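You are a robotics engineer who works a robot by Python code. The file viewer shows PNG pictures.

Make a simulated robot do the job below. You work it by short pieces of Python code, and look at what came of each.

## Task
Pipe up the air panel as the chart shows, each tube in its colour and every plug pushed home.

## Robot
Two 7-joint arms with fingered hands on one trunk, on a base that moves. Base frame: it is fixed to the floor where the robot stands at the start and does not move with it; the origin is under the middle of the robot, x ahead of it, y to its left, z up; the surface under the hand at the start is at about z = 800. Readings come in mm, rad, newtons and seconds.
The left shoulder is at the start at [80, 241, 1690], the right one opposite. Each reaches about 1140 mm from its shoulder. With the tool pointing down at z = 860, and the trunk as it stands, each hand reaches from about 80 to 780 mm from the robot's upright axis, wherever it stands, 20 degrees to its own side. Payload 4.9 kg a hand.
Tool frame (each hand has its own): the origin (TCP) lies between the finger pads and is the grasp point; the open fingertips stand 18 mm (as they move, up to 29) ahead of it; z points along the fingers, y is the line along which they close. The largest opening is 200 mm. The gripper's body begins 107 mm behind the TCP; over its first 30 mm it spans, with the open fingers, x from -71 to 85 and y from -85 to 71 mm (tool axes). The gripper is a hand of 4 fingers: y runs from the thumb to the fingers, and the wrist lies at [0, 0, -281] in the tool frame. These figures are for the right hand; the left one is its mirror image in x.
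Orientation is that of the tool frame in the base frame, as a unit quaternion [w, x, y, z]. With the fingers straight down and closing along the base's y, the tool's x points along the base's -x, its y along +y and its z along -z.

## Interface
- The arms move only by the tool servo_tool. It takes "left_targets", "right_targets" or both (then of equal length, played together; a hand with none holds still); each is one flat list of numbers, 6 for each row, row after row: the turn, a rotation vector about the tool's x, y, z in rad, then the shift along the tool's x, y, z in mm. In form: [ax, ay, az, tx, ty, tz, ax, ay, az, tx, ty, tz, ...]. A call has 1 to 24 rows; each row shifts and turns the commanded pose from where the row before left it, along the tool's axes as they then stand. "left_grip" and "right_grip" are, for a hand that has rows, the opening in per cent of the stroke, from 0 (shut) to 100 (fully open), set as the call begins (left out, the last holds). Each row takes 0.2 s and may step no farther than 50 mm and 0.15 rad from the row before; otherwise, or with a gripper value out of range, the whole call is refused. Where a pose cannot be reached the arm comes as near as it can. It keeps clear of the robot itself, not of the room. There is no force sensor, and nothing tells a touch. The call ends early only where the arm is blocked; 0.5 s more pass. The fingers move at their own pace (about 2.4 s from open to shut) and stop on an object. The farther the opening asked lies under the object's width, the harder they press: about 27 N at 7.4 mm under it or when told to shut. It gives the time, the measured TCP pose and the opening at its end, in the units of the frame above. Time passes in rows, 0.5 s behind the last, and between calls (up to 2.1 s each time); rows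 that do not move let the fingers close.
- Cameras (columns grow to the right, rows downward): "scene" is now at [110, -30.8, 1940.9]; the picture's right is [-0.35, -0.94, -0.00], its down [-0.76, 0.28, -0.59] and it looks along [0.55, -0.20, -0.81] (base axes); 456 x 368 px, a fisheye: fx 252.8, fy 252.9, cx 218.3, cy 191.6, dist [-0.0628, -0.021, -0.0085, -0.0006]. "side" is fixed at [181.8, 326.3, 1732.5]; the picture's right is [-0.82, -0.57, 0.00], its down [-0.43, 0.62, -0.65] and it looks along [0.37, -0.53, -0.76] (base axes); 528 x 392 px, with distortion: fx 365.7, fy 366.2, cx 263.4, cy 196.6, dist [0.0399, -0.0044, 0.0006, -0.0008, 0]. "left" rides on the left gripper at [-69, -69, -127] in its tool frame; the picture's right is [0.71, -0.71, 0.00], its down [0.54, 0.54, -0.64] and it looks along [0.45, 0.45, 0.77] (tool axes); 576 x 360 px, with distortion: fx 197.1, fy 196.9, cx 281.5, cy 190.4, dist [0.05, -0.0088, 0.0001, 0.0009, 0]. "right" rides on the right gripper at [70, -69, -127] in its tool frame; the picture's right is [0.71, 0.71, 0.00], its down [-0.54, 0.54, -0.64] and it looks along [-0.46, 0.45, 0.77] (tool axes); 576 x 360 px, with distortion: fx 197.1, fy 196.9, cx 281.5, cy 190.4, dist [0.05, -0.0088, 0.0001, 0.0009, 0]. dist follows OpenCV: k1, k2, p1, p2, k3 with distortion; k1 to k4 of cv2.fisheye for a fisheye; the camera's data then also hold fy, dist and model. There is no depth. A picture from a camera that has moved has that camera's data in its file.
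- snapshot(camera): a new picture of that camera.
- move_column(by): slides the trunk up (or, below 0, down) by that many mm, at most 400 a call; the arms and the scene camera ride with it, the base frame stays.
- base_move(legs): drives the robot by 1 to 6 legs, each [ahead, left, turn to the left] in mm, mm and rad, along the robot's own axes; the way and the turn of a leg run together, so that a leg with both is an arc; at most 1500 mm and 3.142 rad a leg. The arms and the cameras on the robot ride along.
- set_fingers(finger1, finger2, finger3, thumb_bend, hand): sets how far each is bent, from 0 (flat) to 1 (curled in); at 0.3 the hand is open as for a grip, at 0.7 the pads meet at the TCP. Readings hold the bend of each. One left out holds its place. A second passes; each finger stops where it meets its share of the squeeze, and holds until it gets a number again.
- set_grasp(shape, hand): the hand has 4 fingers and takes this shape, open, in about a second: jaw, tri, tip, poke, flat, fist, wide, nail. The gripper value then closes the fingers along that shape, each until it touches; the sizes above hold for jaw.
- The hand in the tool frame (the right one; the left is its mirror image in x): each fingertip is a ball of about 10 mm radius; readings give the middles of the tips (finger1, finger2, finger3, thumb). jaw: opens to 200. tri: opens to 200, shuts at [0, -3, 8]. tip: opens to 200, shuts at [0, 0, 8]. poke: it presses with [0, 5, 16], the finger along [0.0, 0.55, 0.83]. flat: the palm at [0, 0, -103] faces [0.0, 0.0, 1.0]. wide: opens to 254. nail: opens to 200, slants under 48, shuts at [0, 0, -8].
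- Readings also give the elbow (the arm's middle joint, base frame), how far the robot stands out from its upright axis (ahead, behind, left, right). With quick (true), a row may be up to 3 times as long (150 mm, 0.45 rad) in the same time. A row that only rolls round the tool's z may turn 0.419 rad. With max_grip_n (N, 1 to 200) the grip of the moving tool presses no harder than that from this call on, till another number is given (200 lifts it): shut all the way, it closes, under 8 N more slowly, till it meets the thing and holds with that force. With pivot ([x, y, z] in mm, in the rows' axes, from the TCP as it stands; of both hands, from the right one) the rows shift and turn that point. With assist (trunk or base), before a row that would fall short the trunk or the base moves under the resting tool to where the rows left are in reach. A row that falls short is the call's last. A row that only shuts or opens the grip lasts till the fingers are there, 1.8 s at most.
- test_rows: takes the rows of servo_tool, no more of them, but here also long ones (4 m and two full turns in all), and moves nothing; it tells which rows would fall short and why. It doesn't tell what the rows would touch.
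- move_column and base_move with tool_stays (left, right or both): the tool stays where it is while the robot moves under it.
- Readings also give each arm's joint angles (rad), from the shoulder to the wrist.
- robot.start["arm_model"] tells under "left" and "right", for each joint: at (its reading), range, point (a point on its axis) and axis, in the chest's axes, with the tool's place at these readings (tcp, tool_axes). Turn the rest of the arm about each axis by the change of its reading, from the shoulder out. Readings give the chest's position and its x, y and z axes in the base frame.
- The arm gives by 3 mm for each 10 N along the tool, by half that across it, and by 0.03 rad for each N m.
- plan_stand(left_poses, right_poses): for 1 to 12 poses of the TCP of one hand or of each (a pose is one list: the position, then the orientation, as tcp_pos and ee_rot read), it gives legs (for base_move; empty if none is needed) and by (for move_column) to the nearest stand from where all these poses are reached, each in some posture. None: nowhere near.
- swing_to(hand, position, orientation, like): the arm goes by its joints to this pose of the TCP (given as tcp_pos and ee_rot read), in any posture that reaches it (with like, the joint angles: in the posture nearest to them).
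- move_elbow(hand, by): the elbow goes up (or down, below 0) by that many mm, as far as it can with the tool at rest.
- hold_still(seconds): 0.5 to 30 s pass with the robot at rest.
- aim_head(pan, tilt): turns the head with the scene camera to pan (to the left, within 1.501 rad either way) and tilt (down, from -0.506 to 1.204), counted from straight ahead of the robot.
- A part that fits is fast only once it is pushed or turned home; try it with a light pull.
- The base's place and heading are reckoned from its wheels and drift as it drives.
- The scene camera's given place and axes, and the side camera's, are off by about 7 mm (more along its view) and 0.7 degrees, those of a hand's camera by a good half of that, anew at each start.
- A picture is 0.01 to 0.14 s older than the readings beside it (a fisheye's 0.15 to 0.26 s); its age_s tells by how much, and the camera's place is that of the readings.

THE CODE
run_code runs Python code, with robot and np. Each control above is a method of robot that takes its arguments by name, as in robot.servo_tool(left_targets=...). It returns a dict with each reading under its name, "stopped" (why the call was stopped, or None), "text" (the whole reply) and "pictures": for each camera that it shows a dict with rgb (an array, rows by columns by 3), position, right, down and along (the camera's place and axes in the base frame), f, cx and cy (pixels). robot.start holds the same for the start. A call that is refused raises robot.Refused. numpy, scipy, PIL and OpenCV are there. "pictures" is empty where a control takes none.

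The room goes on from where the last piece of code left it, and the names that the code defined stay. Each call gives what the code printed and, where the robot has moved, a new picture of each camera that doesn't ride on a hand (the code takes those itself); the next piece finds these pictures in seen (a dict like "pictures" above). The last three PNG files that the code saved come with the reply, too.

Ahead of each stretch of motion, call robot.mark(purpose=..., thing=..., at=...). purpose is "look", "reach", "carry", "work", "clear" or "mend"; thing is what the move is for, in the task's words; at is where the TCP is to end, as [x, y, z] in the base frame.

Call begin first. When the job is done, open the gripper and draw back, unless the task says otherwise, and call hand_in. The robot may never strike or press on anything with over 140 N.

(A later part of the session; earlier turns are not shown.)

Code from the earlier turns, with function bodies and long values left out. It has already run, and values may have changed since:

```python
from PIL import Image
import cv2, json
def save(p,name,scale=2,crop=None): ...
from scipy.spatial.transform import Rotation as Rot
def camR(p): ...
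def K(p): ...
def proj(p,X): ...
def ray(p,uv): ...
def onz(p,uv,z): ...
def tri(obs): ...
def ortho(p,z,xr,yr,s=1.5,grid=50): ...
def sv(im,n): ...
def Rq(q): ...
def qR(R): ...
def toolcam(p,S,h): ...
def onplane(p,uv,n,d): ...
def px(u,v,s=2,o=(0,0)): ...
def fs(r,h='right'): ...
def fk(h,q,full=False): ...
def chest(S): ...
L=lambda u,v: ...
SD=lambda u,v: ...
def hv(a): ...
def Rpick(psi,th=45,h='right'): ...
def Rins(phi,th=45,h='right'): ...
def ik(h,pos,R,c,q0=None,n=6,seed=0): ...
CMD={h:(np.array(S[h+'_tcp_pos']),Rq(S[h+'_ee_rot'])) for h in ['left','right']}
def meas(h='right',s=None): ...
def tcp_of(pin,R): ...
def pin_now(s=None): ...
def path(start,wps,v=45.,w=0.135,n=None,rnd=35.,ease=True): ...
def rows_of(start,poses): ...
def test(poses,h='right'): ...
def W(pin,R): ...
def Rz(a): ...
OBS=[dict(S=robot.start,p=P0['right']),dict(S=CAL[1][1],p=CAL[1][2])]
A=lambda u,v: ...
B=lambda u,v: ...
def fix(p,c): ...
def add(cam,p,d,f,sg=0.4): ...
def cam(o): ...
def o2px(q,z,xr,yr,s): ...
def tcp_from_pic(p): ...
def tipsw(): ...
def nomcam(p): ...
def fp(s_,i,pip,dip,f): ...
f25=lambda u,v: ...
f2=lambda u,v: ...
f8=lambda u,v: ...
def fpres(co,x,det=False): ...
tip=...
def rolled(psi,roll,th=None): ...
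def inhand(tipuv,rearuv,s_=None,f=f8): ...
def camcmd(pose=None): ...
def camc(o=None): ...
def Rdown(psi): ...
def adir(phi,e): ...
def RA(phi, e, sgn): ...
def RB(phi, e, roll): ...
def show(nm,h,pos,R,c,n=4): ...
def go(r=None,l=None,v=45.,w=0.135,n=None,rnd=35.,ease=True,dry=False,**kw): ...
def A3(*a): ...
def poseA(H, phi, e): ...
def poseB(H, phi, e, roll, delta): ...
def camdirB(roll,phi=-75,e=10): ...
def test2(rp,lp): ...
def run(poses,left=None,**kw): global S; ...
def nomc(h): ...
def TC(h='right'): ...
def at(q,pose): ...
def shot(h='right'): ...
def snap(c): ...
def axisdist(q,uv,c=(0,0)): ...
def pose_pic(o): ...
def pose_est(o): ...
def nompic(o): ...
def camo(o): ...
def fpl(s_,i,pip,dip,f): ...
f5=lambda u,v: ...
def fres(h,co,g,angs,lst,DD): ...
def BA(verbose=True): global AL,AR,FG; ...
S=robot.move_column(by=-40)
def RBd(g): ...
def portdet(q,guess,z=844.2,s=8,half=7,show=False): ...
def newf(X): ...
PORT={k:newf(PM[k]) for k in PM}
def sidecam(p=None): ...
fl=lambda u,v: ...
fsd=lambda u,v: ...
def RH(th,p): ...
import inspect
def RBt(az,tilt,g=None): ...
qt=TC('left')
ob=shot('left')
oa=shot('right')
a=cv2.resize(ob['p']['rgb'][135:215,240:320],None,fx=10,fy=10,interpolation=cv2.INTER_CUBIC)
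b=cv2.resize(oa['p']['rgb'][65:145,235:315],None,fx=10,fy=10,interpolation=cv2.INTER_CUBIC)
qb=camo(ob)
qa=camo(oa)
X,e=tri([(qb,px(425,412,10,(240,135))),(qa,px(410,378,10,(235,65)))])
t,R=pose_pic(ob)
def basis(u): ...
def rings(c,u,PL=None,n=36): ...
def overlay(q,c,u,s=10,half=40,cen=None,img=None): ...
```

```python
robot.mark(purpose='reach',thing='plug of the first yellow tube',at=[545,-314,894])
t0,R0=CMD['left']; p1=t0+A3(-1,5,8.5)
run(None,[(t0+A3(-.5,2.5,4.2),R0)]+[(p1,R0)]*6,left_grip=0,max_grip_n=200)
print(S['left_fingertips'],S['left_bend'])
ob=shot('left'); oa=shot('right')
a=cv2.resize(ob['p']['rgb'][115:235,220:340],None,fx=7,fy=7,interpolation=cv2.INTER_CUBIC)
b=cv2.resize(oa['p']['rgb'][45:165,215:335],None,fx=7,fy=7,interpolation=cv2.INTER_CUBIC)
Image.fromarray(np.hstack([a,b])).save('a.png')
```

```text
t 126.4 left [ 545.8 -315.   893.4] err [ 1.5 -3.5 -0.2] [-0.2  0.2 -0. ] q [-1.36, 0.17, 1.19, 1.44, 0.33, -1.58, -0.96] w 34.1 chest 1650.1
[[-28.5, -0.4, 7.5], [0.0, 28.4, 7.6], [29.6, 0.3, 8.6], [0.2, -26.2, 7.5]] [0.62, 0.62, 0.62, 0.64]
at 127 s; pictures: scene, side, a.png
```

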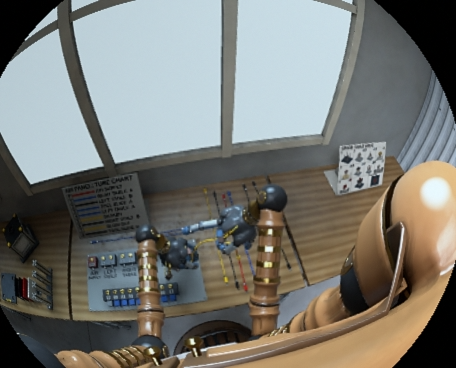

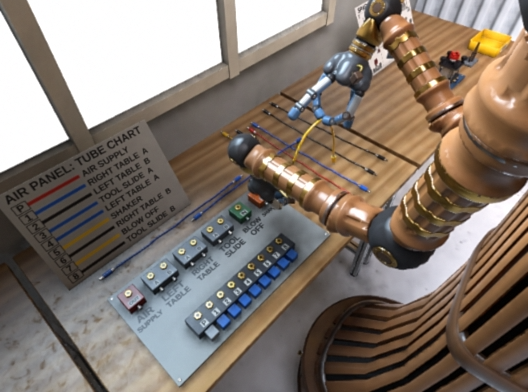

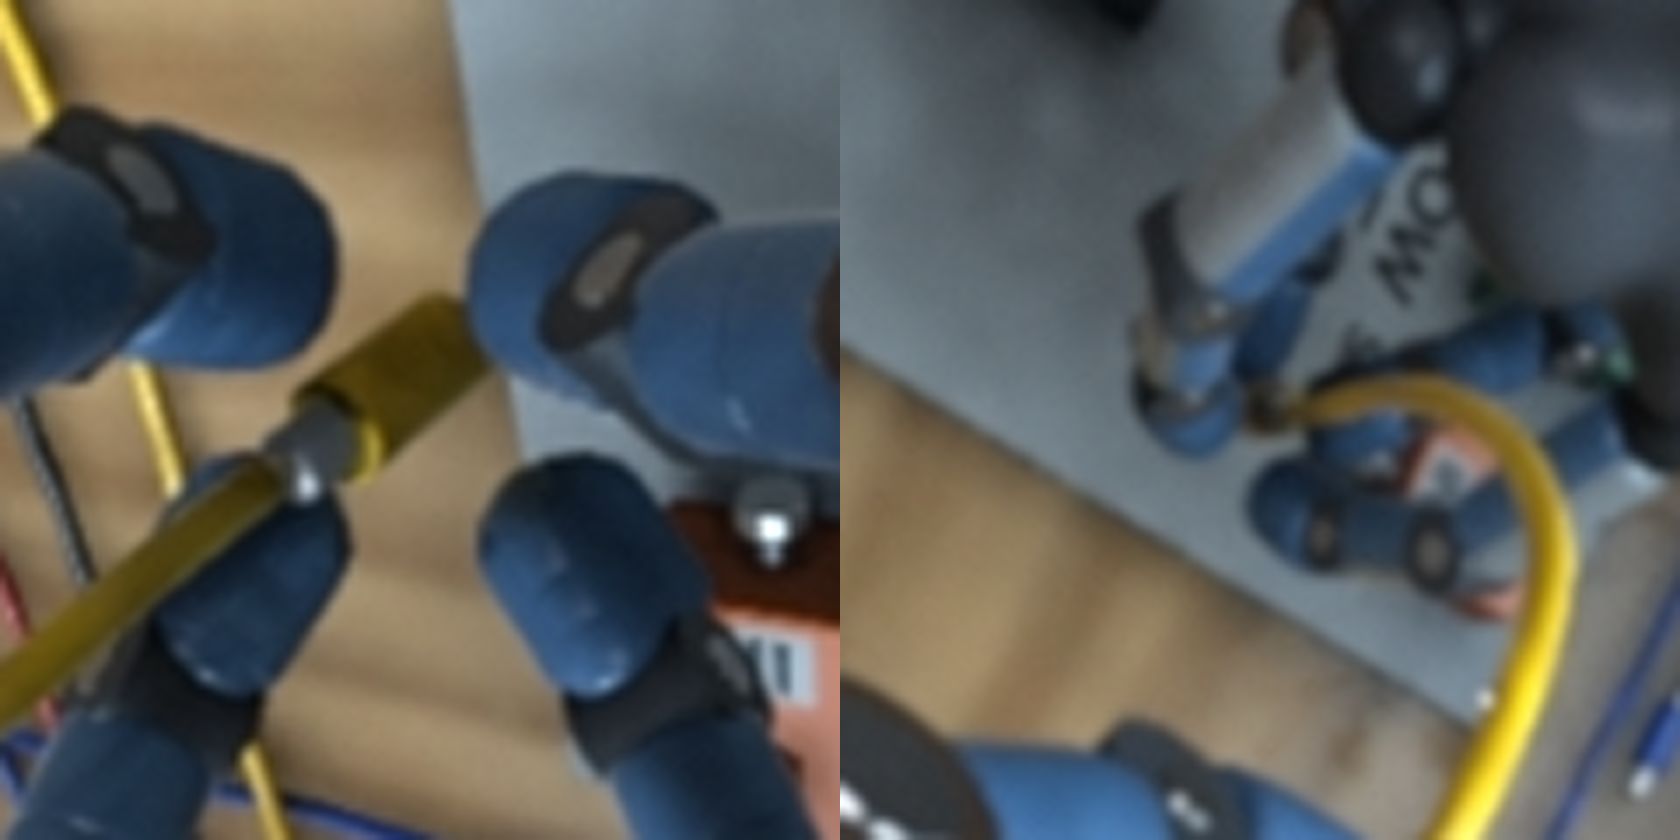

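```python
S=robot.hold_still(seconds=0.5)
print(S['left_gripper_width'],S['left_fingertips'],S['left_bend'],meas('left')[0]-CMD['left'][0])
ob=shot('left'); oa=shot('right')
def two(ob,oa,cb=(280,175),ca=(275,105),h=60,s=7,name='a.png'):
    a=cv2.resize(ob['p']['rgb'][cb[1]-h:cb[1]+h,cb[0]-h:cb[0]+h],None,fx=s,fy=s,interpolation=cv2.INTER_CUBIC)
    b=cv2.resize(oa['p']['rgb'][ca[1]-h:ca[1]+h,ca[0]-h:ca[0]+h],None,fx=s,fy=s,interpolation=cv2.INTER_CUBIC)
    Image.fromarray(np.hstack([a,b])).save(name)
two(ob,oa)
```

```text
7.3 [[-13.5, -0.3, 7.0], [0.6, 15.8, 7.3], [15.0, 1.4, 7.7], [0.1, -11.3, 8.5]] [0.69, 0.68, 0.68, 0.69] [ 1.51545015 -3.52927171 -0.06358074]
at 128 s; pictures: scene, side, a.png
```

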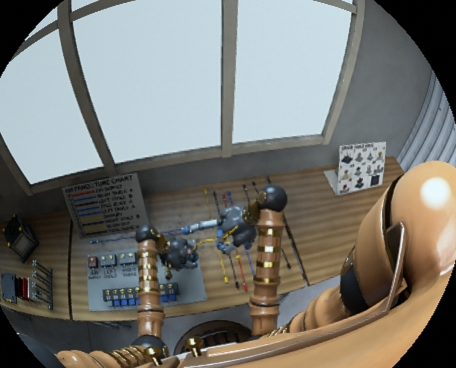

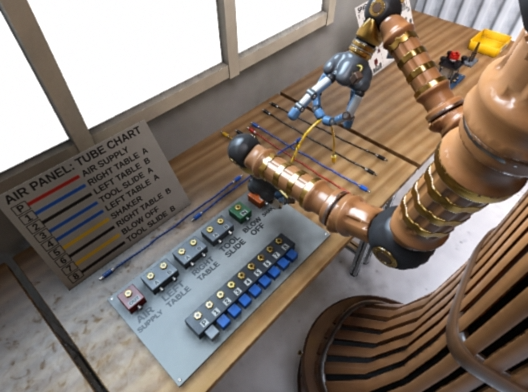

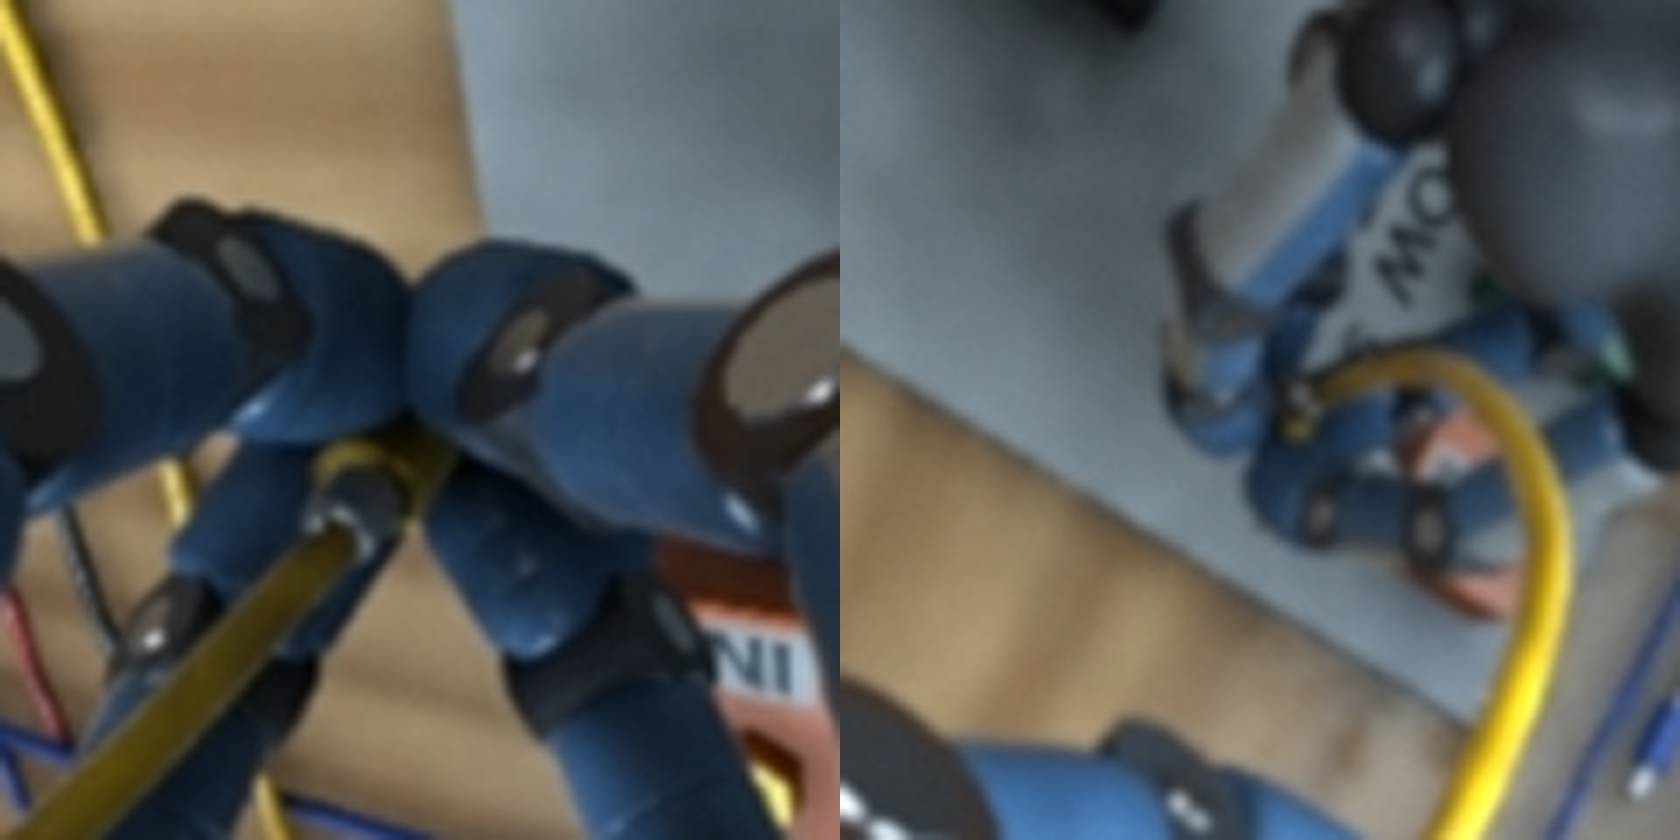

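```python
def shotn(h,n=4):
    o=shot(h); acc=o['p']['rgb'].astype(np.float32)
    for i in range(n-1): acc+=robot.snapshot(camera=h)['pictures'][h]['rgb']
    o['p']=dict(o['p']); o['p']['rgb']=(acc/n).round().astype(np.uint8); return o
def gam(im,g=0.65): return (255*(im/255.)**g).astype(np.uint8)
ob=shotn('left',6); oa=shotn('right',6)
a=cv2.resize(gam(ob['p']['rgb'][165:215,250:300]),None,fx=16,fy=16,interpolation=cv2.INTER_CUBIC)
b=cv2.resize(gam(oa['p']['rgb'][80:130,255:305]),None,fx=16,fy=16,interpolation=cv2.INTER_CUBIC)
Image.fromarray(np.hstack([a,b])).save('a.png')
```

```text
at 128 s; pictures: a.png
```

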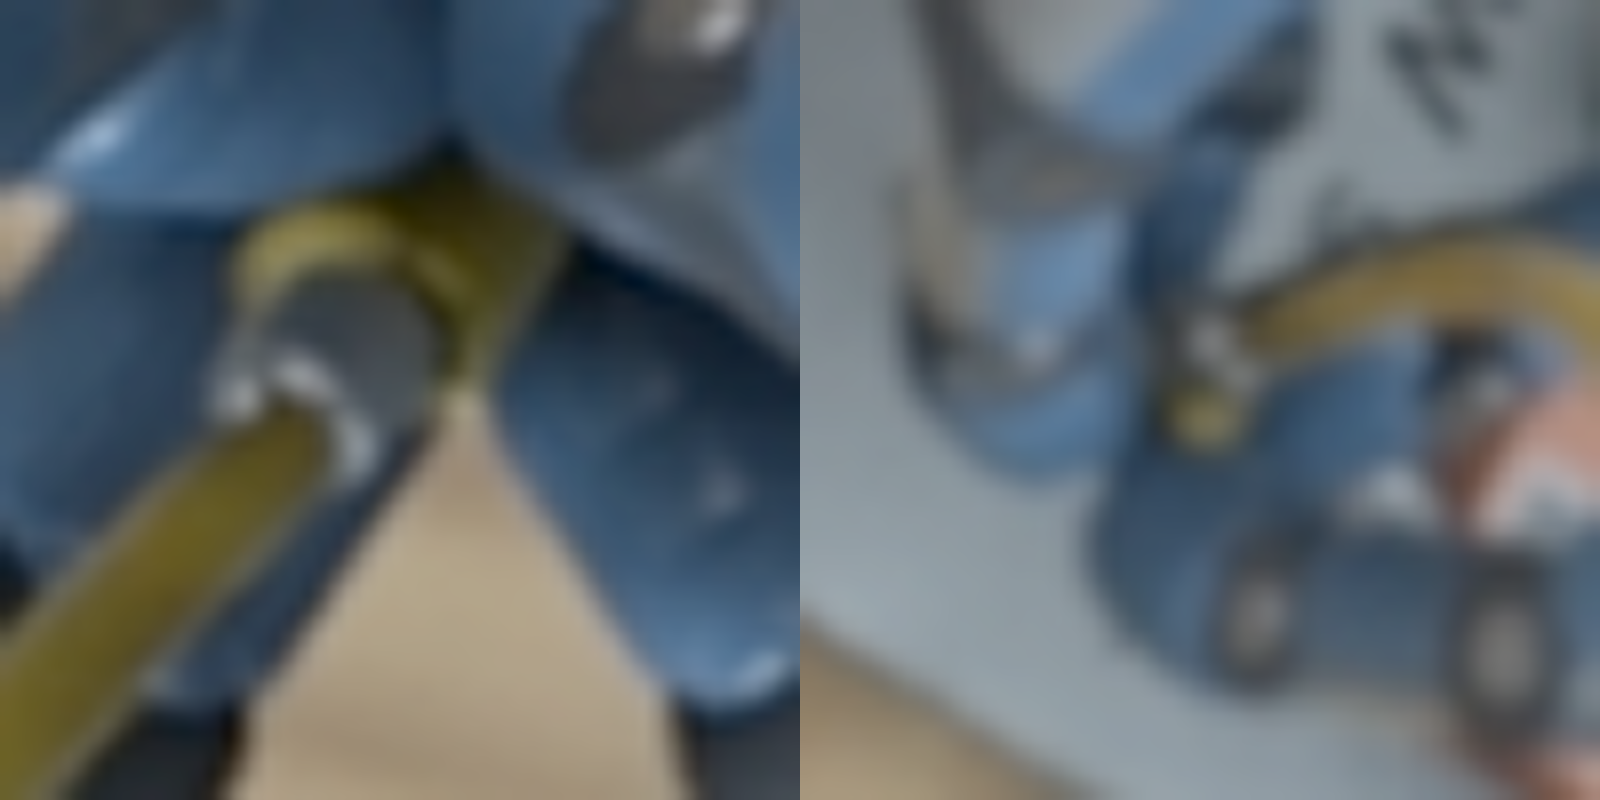

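```python
from scipy.optimize import least_squares
def tipc(S,h='left'):
    f=np.array(S[h+'_fingertips']); return A3((f[0,0]+f[2,0])/2,(f[1,1]+f[3,1])/2,f[:,2].mean())
def fitplug(pts,tc=None,wt=1/0.6,x0=None,prior=None):
    """pts: (cam in tool frame, s along axis, uv, sigma px)"""
    def un(x): u=A3(x[3],x[4],-1); return x[:3],u/np.linalg.norm(u)
    def res(x):
        c,u=un(x); r=[(proj(q,c+s*u)-uv)/sg for q,s,uv,sg in pts]
        if tc is not None:
            k=(tc[2]-c[2])/u[2]; r.append(((c+k*u)-tc)[:2]*wt)
        if prior is not None: r.append([(c[2]-prior[0])/prior[1]])
        return np.concatenate(r)
    s_=least_squares(res,x0 if x0 is not None else [0,0,10,0,0]); c,u=un(s_.x)
    J=s_.jac; C=np.linalg.pinv(J.T@J)
    print('c',c.round(1),'u',u.round(3),'tilt',np.degrees(np.arccos(-u[2])).round(1),'tip',(c-24*u).round(1),'res',s_.fun.round(1),'sd',np.sqrt(np.diag(C)).round(2))
    return c,u
def intool(q,pose):
    t,R=pose; q=dict(q); q['position']=R.T@(q['position']-t)
    for k in ['right','down','along']: q[k]=R.T@q[k]
    return q
pb=pose_pic(ob); qb=intool(camo(ob),pb); qa=intool(camo(oa),pb)
pts=[(qb,22,px(292,418,16,(250,165)),.5),(qb,13,px(358,318,16,(250,165)),.5),(qa,22,px(425,355,16,(255,80)),1.)]
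c,u=fitplug(pts,tipc(S))
print('world u',pb[1]@u)
qb['rgb']=gam(qb['rgb']); qa['rgb']=gam(qa['rgb'])
Image.fromarray(np.hstack([overlay(qb,c,u,16,25),overlay(qa,c,u,16,25)])).save('a.png')
```

```text
c [1.  2.1 8.6] u [-0.236  0.294 -0.926] tilt 22.1 tip [ 6.7 -4.9 30.8] res [-0.4  0.3  0.4 -0.5  0.5 -0.6  0.1  0.3] sd [0.6  0.59 0.98 0.04 0.07]
world u [0.07469808 0.08545716 0.99353776]
at 128 s; pictures: a.png
```

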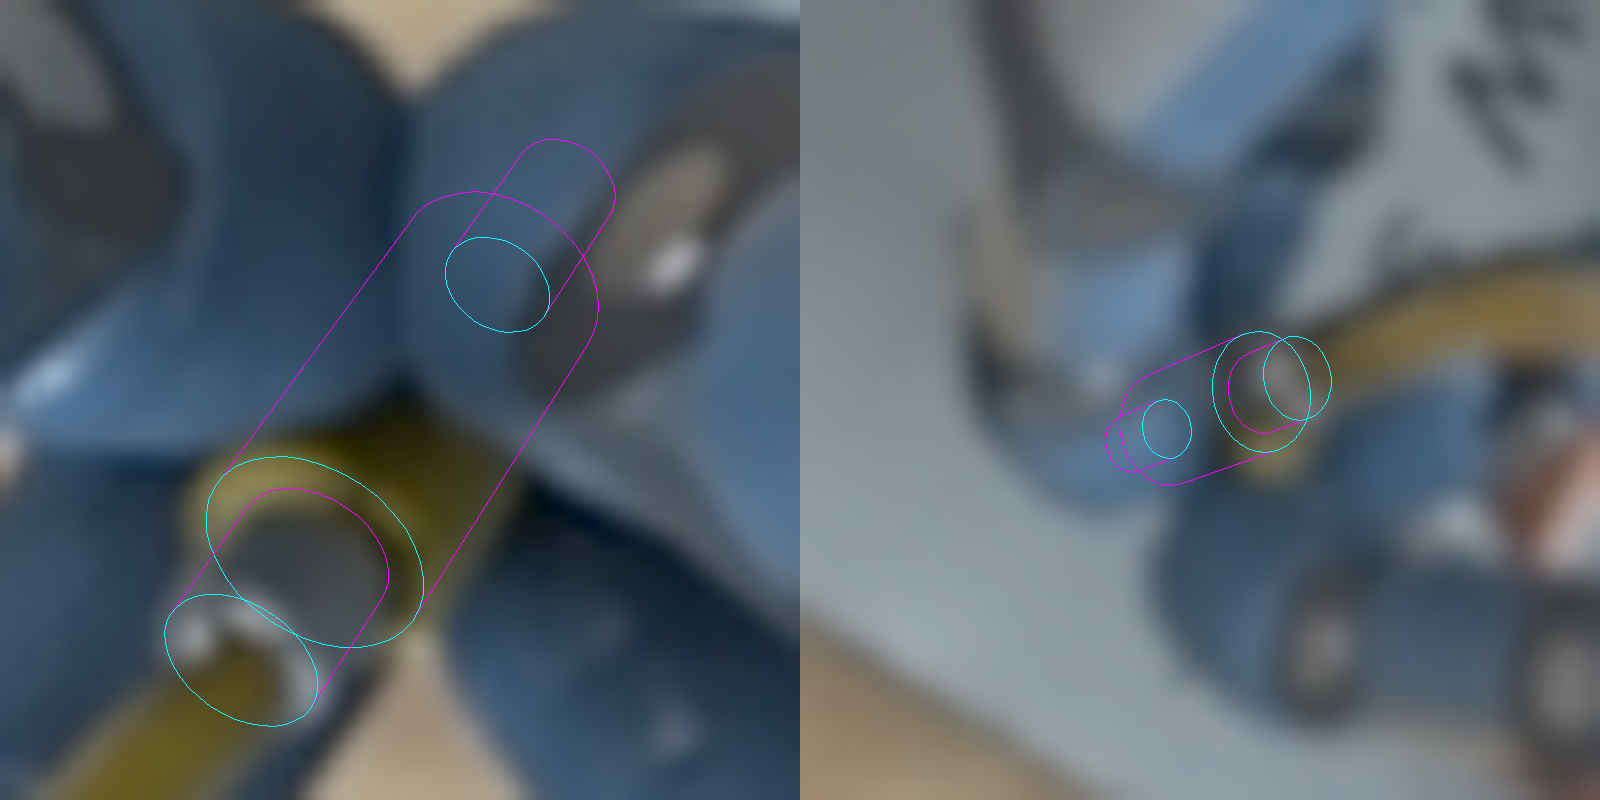

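```python
for h in ['left','right']:
  last=None
  for o in OBS[-40:]:
    if o['h']!=h or o.get('cmd') is None: continue
    a=pose_pic(o); b=meas(h,o['S']); c=o['cmd']
    s_=f"{h} {c[0].round(0)} pic {(a[0]-c[0]).round(1)} {np.degrees(Rot.from_matrix(a[1]@c[1].T).as_rotvec()).round(2)} rd {(b[0]-c[0]).round(1)} {np.degrees(Rot.from_matrix(b[1]@c[1].T).as_rotvec()).round(2)}"
    if s_!=last: print(s_)
    last=s_
```

```text
left [ 369.  -34. 1066.] pic [-1.3  0.4 -1.5] [ 0.05 -0.01  0.08] rd [-0.6 -0.3 -0.5] [ 0.02 -0.1   0.12]
left [ 420. -298. 1026.] pic [ 0.7 -1.  -1. ] [-0.05 -0.03 -0.1 ] rd [0. 0. 0.] [0. 0. 0.]
left [ 540.   20. 1060.] pic [ 1.3 -0.7 -0.4] [ 0.09  0.06 -0.  ] rd [ 0.9 -1.2 -1. ] [ 0.12 -0.11 -0.05]
left [ 540.   20. 1060.] pic [ 1.2 -1.2 -0.2] [0.07 0.07 0.01] rd [ 0.6 -1.7 -0.8] [ 0.01 -0.11 -0.05]
left [ 590. -130. 1010.] pic [ 0.5 -0.5 -1.5] [-0.22 -0.05 -0.29] rd [ 0.  -2.1 -0.8] [-0.  -0.  -0.4]
left [ 590. -130. 1010.] pic [ 0.5 -0.4 -1.5] [-0.21 -0.05 -0.28] rd [ 0.  -2.1 -0.8] [-0.  -0.  -0.4]
left [ 545. -316.  885.] pic [ 1.  -2.9  0.2] [-0.17 -0.01  0.04] rd [ 2.4 -5.   1.2] [ 0.28 -0.18 -0.  ]
left [ 545. -316.  885.] pic [ 1.  -3.2  0.2] [-0.19  0.01  0.04] rd [ 2.4 -5.   1.2] [ 0.28 -0.18 -0.  ]
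left [ 544. -311.  894.] pic [ 0.6 -1.7 -1.2] [-0.11  0.06 -0.04] rd [ 1.5 -3.5 -0.2] [-0.16  0.2  -0.03]
left [ 544. -311.  894.] pic [ 0.6 -1.8 -1.2] [-0.09  0.06 -0.04] rd [ 1.5 -3.5 -0.1] [-0.16  0.2  -0.03]
right [ 430. -259.  993.] pic [-0.8 -1.7 -0.4] [ 0.01  0.07 -0.13] rd [-0.1 -0.5 -1.6] [-0.03  0.02 -0.32]
right [ 482. -526.  952.] pic [-0.9 -0.7  0.2] [-0.01  0.05 -0.03] rd [0. 0. 0.] [0. 0. 0.]
right [ 555. -316.  832.] pic [-0.5  1.1 -0. ] [ 0.01 -0.26 -0.05] rd [-0.1  1.6 -1.2] [ 0.08 -0.24 -0.14]
right [ 555. -320.  810.] pic [ 0.3 -0.3  2.2] [ 0.04 -0.07 -0.12] rd [-0.8  1.4  1.5] [-0.02 -0.11  0.09]
right [ 555. -326.  870.] pic [-2.  -0.8  1. ] [-0.1  -0.18 -0.11] rd [-1.3  1.1 -1.6] [-0.03 -0.23 -0.03]
right [ 560. -400. 1040.] pic [-1.   0.6  2.1] [ 0.02 -0.13 -0.01] rd [-1.   0.5  0.6] [-0.02 -0.11 -0.03]
right [ 505. -425. 1085.] pic [-2.  -1.9  1.5] [ 0.12 -0.18 -0.11] rd [-1.2 -0.9 -0.3] [-0.   -0.28 -0.06]
right [ 505. -425. 1085.] pic [-2.  -2.   1.5] [ 0.12 -0.18 -0.12] rd [-1.2 -0.9 -0.3] [-0.   -0.28 -0.06]
right [ 505. -425. 1120.] pic [-0.1  0.6  2.4] [ 0.27 -0.28  0.01] rd [0.6 0.2 0.2] [ 0.09 -0.21 -0.03]
right [ 505. -425. 1120.] pic [-0.1  0.7  2.4] [ 0.27 -0.27  0.02] rd [0.6 0.2 0.2] [ 0.09 -0.21 -0.03]
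right [ 505. -425. 1120.] pic [-0.1  0.7  2.4] [ 0.26 -0.28  0.01] rd [0.5 0.1 0.2] [ 0.09 -0.21 -0.03]
right [ 505. -425. 1120.] pic [-0.1  0.7  2.4] [ 0.26 -0.28  0.01] rd [0.5 0.1 0.1] [ 0.09 -0.21 -0.03]
at 128 s; pictures: none, as the robot has not moved
```

```python
def upright(R,u,yaw=0):
    w=R@u; ax=np.cross(w,[0,0,1]); a=np.arcsin(min(1,np.linalg.norm(ax)))
    if w[2]<0: a=np.pi-a
    return Rz(yaw)@Rot.from_rotvec(ax/(np.linalg.norm(ax)+1e-12)*a).as_matrix()@R
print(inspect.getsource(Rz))
CMD['left']=(CMD['left'][0]+A3(0.8,-2.2,-0.5),CMD['left'][1])
tip=c-24*u
Ri=upright(CMD['left'][1],u,0); ti=PORT['SH']+A3(0,0,10)-Ri@tip
print(ti,Ri.round(2))
robot.mark(purpose='carry',thing='first yellow tube, plug to SHAKER',at=ti.round().tolist())
go(r=[(A3(575,-405,1105),RH(55,25))],l=[(ti,Ri)],n=8)
ob=shotn('left',4); oa=shotn('right',4)
save(dict(rgb=gam(ob['p']['rgb'],.8)),'b.png',2.5); save(oa['p'],'a.png',2.5)
print(S['left_fingertips'])
```

```text
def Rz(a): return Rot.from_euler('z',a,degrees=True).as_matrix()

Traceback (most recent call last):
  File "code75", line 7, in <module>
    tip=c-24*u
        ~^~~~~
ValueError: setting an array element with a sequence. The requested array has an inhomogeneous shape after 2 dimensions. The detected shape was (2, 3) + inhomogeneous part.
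at 128 s; pictures: none, as the robot has not moved
```

```python
pc,pu=fitplug(pts,tipc(S))
tip=pc-24*pu
Ri=upright(CMD['left'][1],pu,0); ti=PORT['SH']+A3(0,0,10)-Ri@tip
print(ti,Ri.round(2))
robot.mark(purpose='carry',thing='first yellow tube, plug to SHAKER',at=ti.round().tolist())
go(r=[(A3(575,-405,1105),RH(55,25))],l=[(ti,Ri)],n=8)
ob=shotn('left',4); oa=shotn('right',4)
save(dict(rgb=gam(ob['p']['rgb'],.8)),'b.png',2.5); save(oa['p'],'a.png',2.5)
print(S['left_fingertips'])
```

```text
c [1.  2.1 8.6] u [-0.236  0.294 -0.926] tilt 22.1 tip [ 6.7 -4.9 30.8] res [-0.4  0.3  0.4 -0.5  0.5 -0.6  0.1  0.3] sd [0.6  0.59 0.98 0.04 0.07]
[ 643.46309926 -304.57636311  885.81177804] [[ 0.9   0.43 -0.09]
 [ 0.37 -0.85 -0.36]
 [-0.24  0.29 -0.93]]
t 129.9 right [ 574.6 -405.1 1105.6] err [-0.4 -0.1  0.6] [0.2 0.1 0.3] q [1.01, -0.2, -0.91, 2.18, 0.24, -1.84, 0.56] w 0.0 chest 1649.4
t 129.9 left [ 644.  -304.7  886.8] err [ 0.5 -0.1  1. ] [-0.1  0.2 -0.1] q [-1.02, 0.41, 1.08, 1.21, 0.01, -1.52, -1.15] w 7.5 chest 1649.4
[[-11.7, -0.5, 6.3], [0.6, 15.8, 7.3], [15.0, 1.4, 7.7], [0.1, -11.3, 8.5]]
at 131 s; pictures: scene, side, b.png, a.png
```

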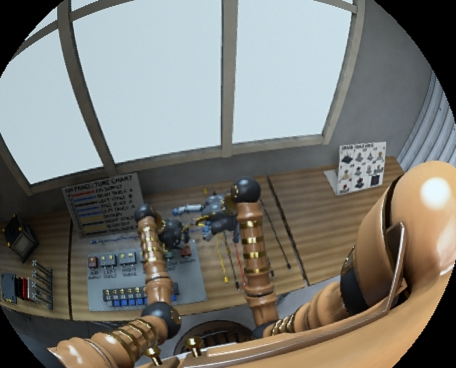

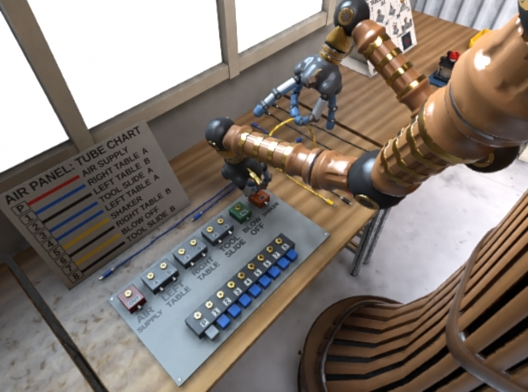

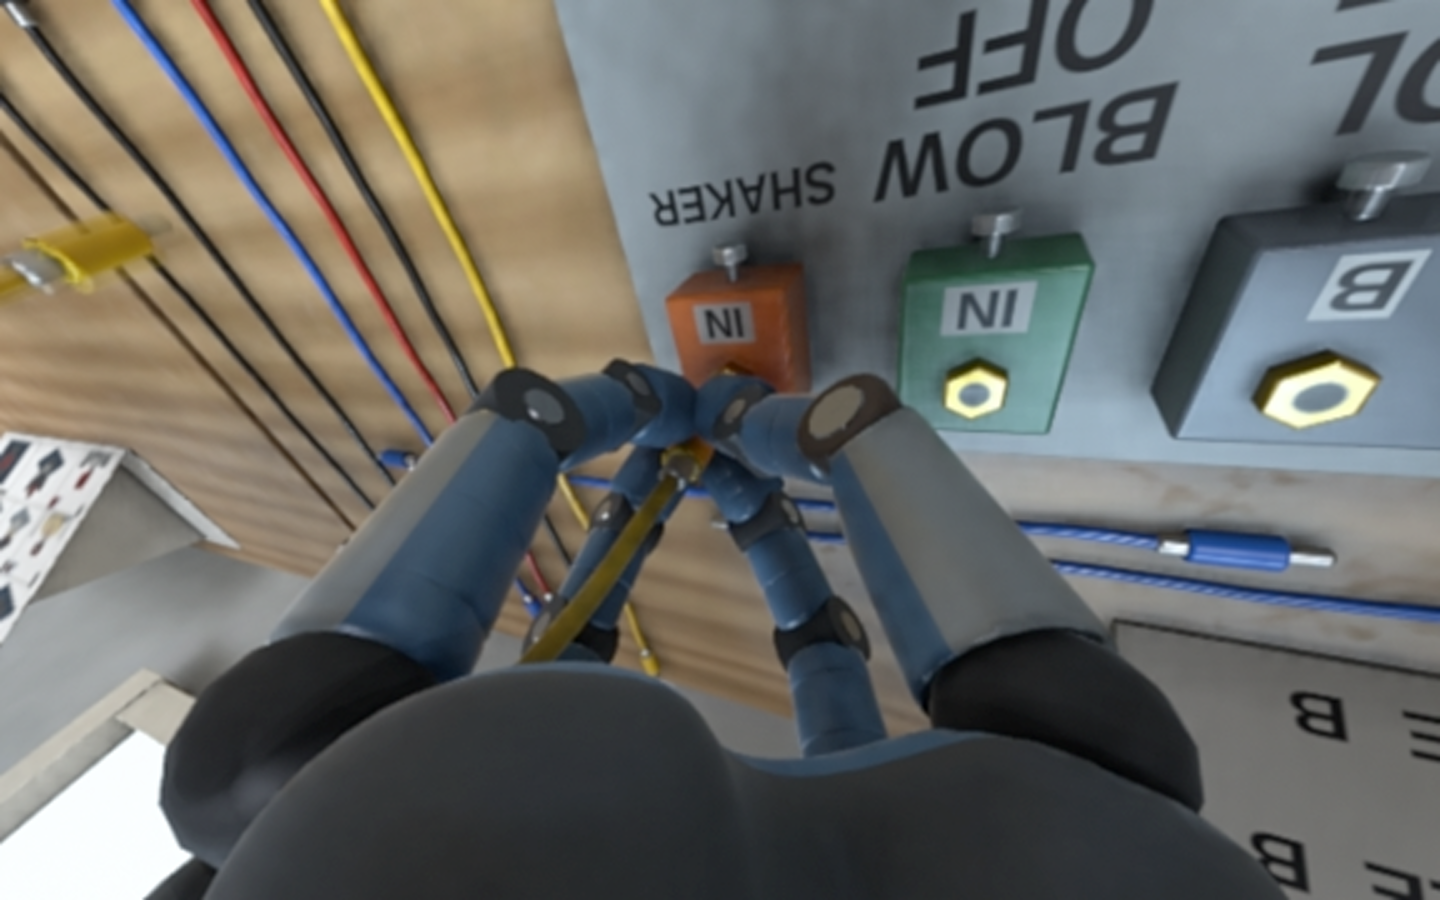

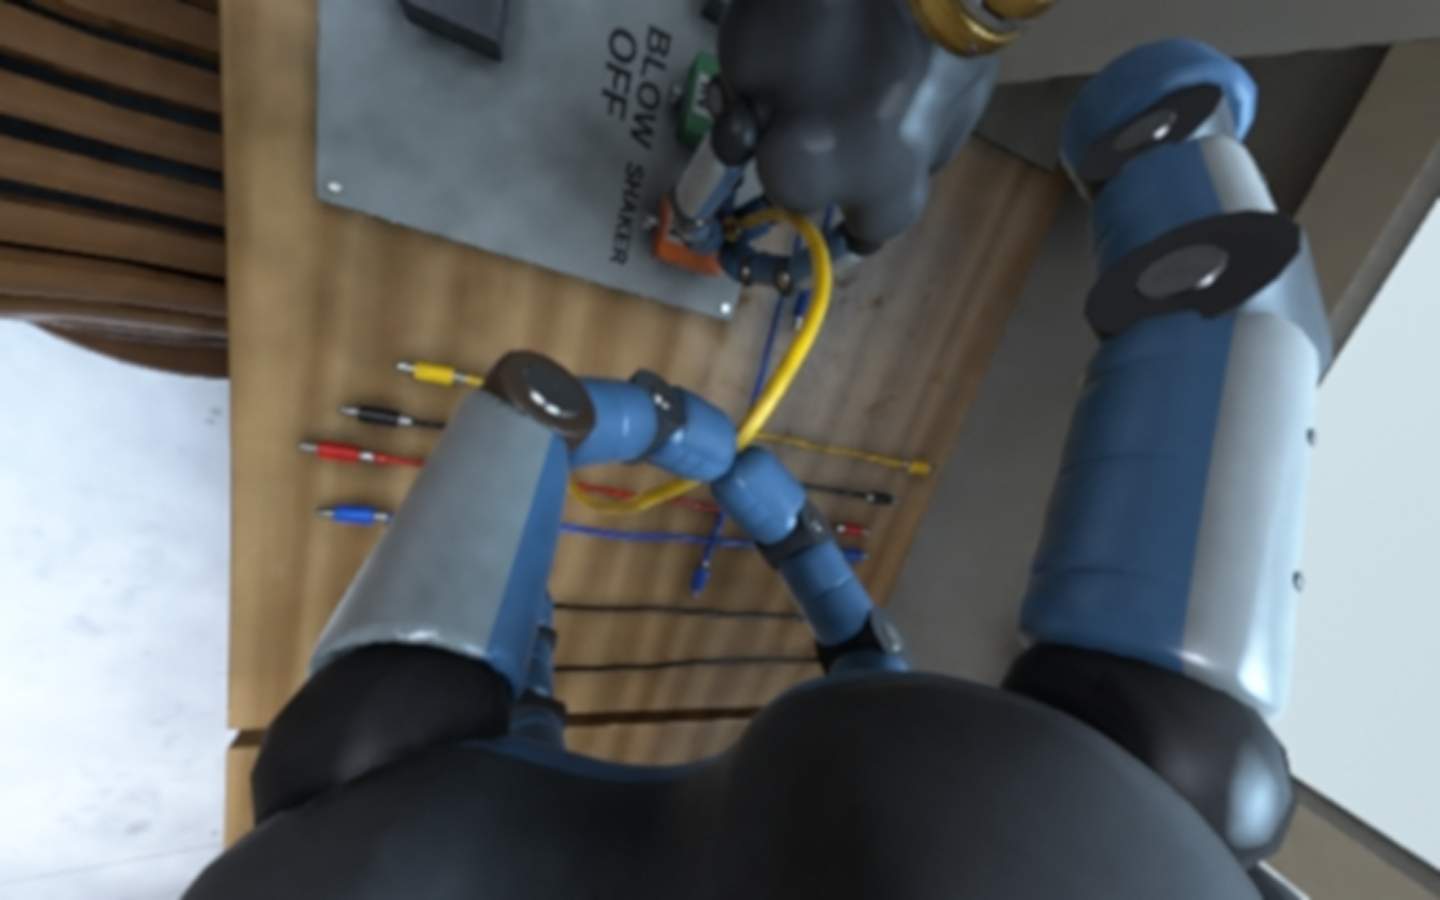

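```python
ob=shotn('left',6); oa=shotn('right',6)
acc=np.mean([snap('side')['rgb'] for i in range(8)],0).astype(np.uint8)
qb=camo(ob)
for n_ in ['BO','TB']:
    X,sc=portdet(qb,PORT[n_]); print(n_,(X-PORT[n_]).round(2),sc)
print(pose_est(ob)[0]-CMD['left'][0])
a=cv2.resize(gam(ob['p']['rgb'][165:215,250:300]),None,fx=16,fy=16,interpolation=cv2.INTER_CUBIC)
b=cv2.resize(gam(oa['p']['rgb'][65:115,265:315]),None,fx=16,fy=16,interpolation=cv2.INTER_CUBIC)
Image.fromarray(np.hstack([a,b])).save('a.png')
save(dict(rgb=gam(acc)),'s.png',16,(232,168,282,218))
ims=[ortho(qb,844.2,(PORT[n_][0]-25,PORT[n_][0]+25),(PORT[n_][1]-25,PORT[n_][1]+25),10,grid=0).copy() for n_ in ['TB','BO','SH']]
for im in ims: cv2.circle(im,(250,250),40,(255,0,255),1); cv2.drawMarker(im,(250,250),(255,0,255))
Image.fromarray(np.hstack(ims)).save('b.png')
```

```text
BO [ 0.25  0.62 -0.04] 145.90670776367188
TB [ 0.38  1.38 -0.04] 129.12464904785156
[0.33637774 0.09896007 0.33033853]
at 131 s; pictures: a.png, s.png, b.png
```

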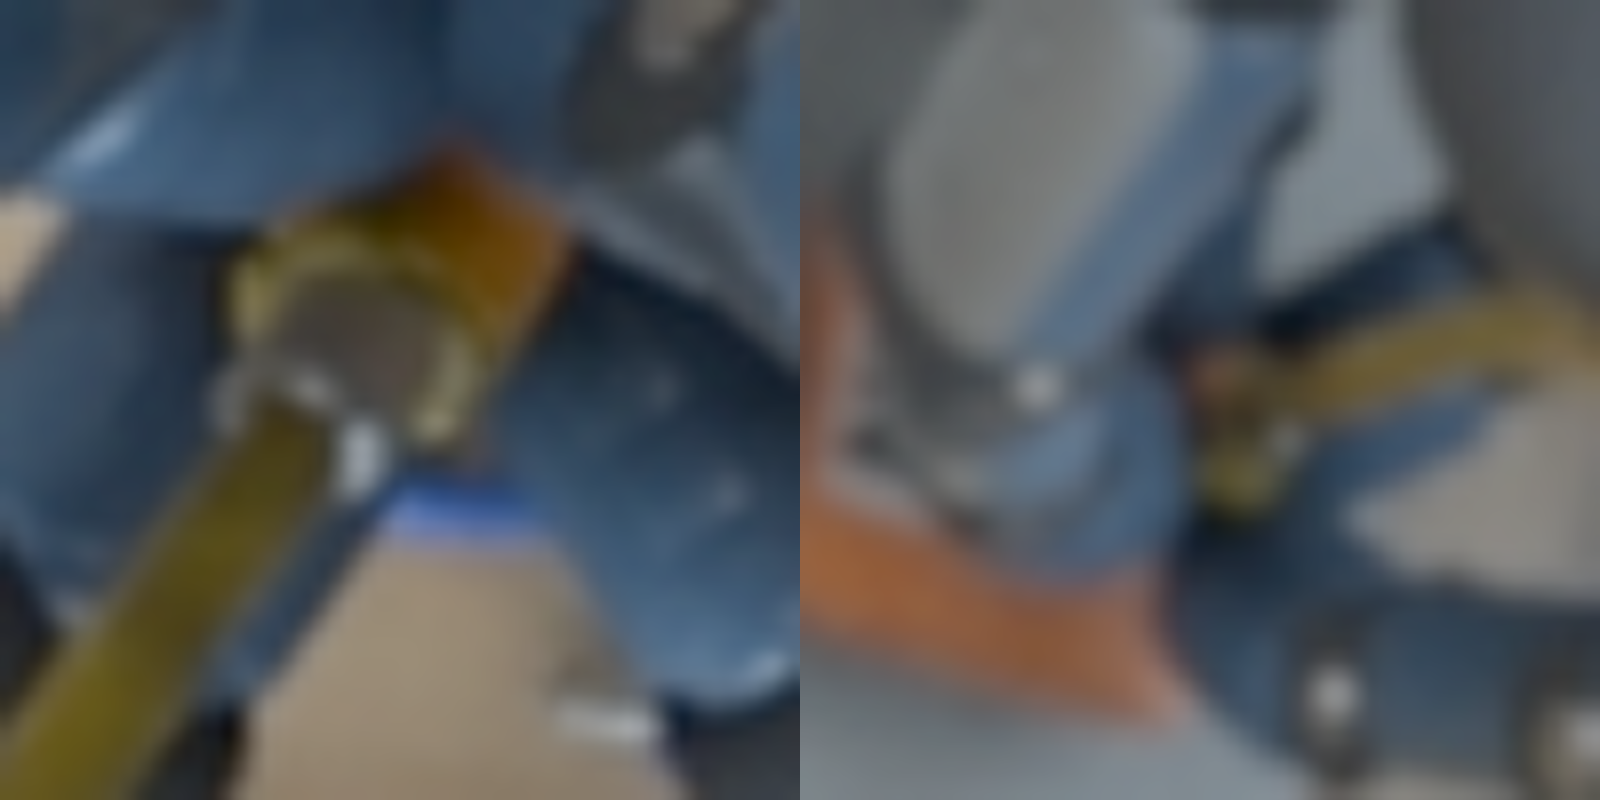

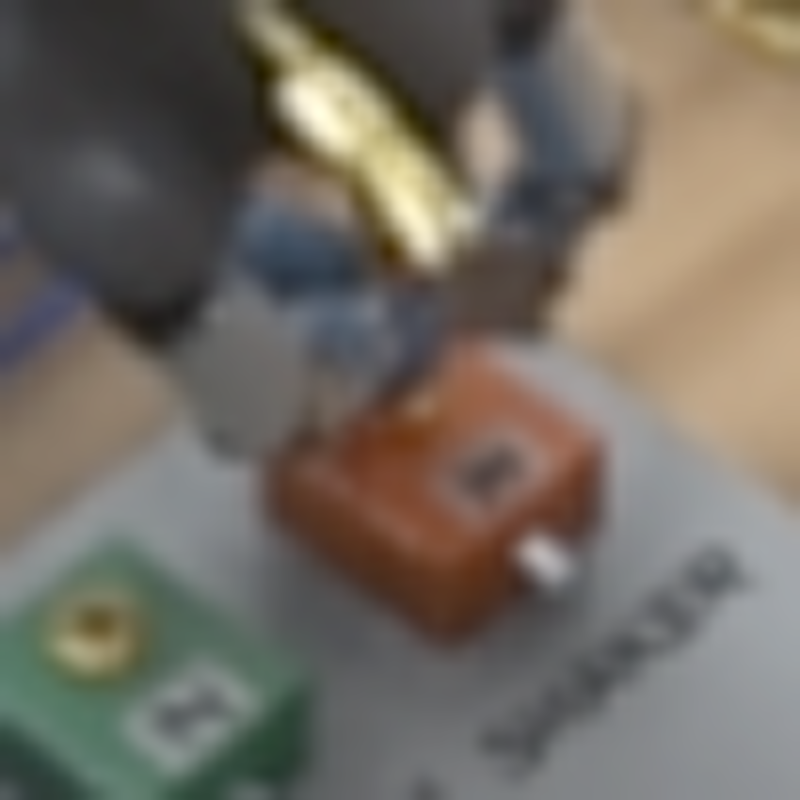

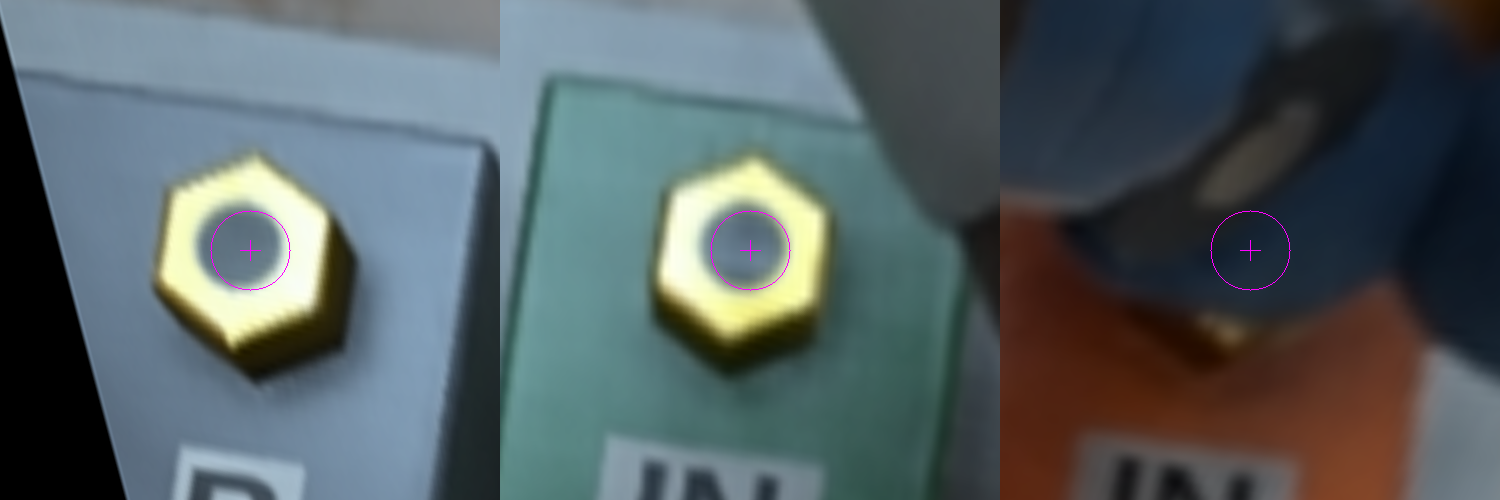

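```python
pb=pose_est(ob); qb2=intool(camo(ob),pb); qa2=intool(camo(oa),pb)
pts2=[(qb2,22,px(296,421,16,(250,165)),.5),(qb2,13,px(362,332,16,(250,165)),.5),(qa2,22,px(462,412,16,(265,65)),1.)]
tc=(tipc(S)+A3(.75,2.25,7.6))/2
pc2,pu2=fitplug(pts2+pts,tc)
print('tip world',pb[0]+pb[1]@(pc2-24*pu2)-PORT['SH'],pb[1]@pu2)
qb2['rgb']=gam(qb2['rgb']); qa2['rgb']=gam(qa2['rgb'])
Image.fromarray(np.hstack([overlay(qb2,pc2,pu2,16,25),overlay(qa2,pc2,pu2,16,25)])).save('a.png')
```

```text
c [1.5 2.4 8.3] u [-0.266  0.258 -0.929] tilt 21.8 tip [ 7.9 -3.8 30.6] res [-1.   0.7 -0.1 -1.   0.6 -0.3  0.1  0.   0.9 -0.2  0.5 -1.   0.2  0.6] sd [0.54 0.52 0.79 0.03 0.05]
tip world [ 1.8146384  -0.3826174  10.59040232] [-0.03828599  0.02206268  0.99902323]
at 131 s; pictures: a.png
```

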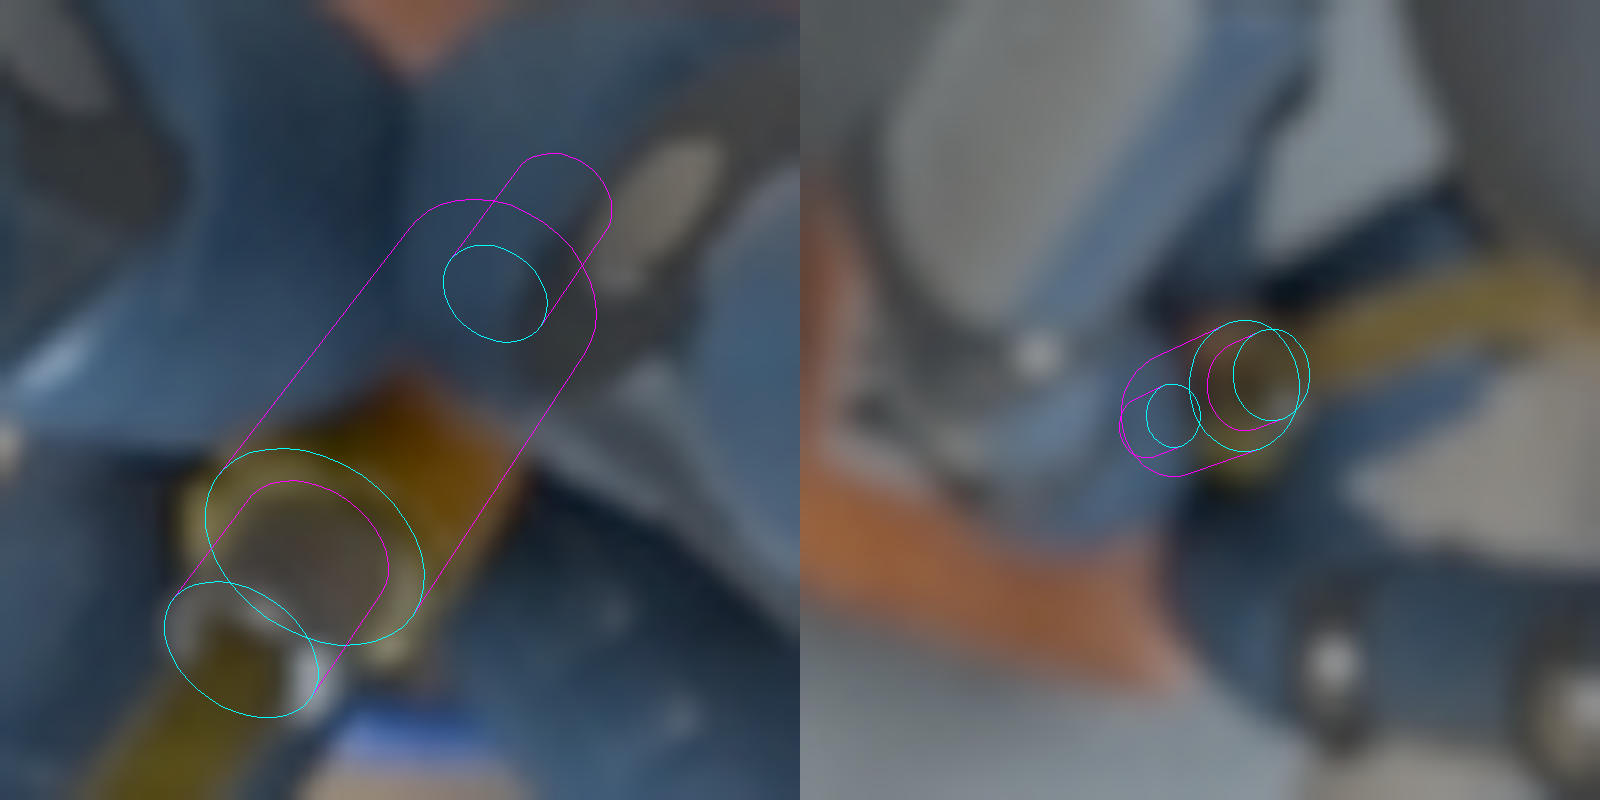

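```python
t0,R0=CMD['left']
robot.mark(purpose='work',thing='yellow plug into SHAKER port',at=(t0+A3(-1.2,.5,-23)).round().tolist())
run(None,[(t0+A3(-1.2,.5,-4),R0),(t0+A3(-1.2,.5,-8),R0),(t0+A3(-1.2,.5,-11),R0),(t0+A3(-1.2,.5,-14),R0),(t0+A3(-1.2,.5,-16),R0)])
print(S['left_fingertips'])
ob0=ob; ob=shotn('left',4); qb=camo(ob)
for n_ in ['BO']:
    X,sc=portdet(qb,PORT[n_]); print(n_,(X-PORT[n_]).round(2),sc)
print(pose_pic(ob)[0]-CMD['left'][0])
def cmp(o1,o2,box=(250,140,310,215),s=11,name='a.png'):
    Image.fromarray(np.hstack([cv2.resize(gam(o['p']['rgb'][box[1]:box[3],box[0]:box[2]]),None,fx=s,fy=s,interpolation=cv2.INTER_CUBIC) for o in (o1,o2)])).save(name)
cmp(ob0,ob)
```

```text
t 132.3 left [ 641.8 -304.3  873.1] err [-0.5 -0.2  3.3] [-0.1  0.2 -0.1] q [-1.0, 0.41, 1.07, 1.17, 0.01, -1.48, -1.16] w 7.5 chest 1649.5
[[-13.5, -0.1, 7.2], [0.6, 15.8, 7.3], [15.0, 1.4, 7.7], [0.1, -11.3, 8.5]]
BO [ 0.12 -0.5  -0.04] 164.46461486816406
[0.52205152 0.36698853 1.5243615 ]
at 132 s; pictures: scene, side, a.png
```

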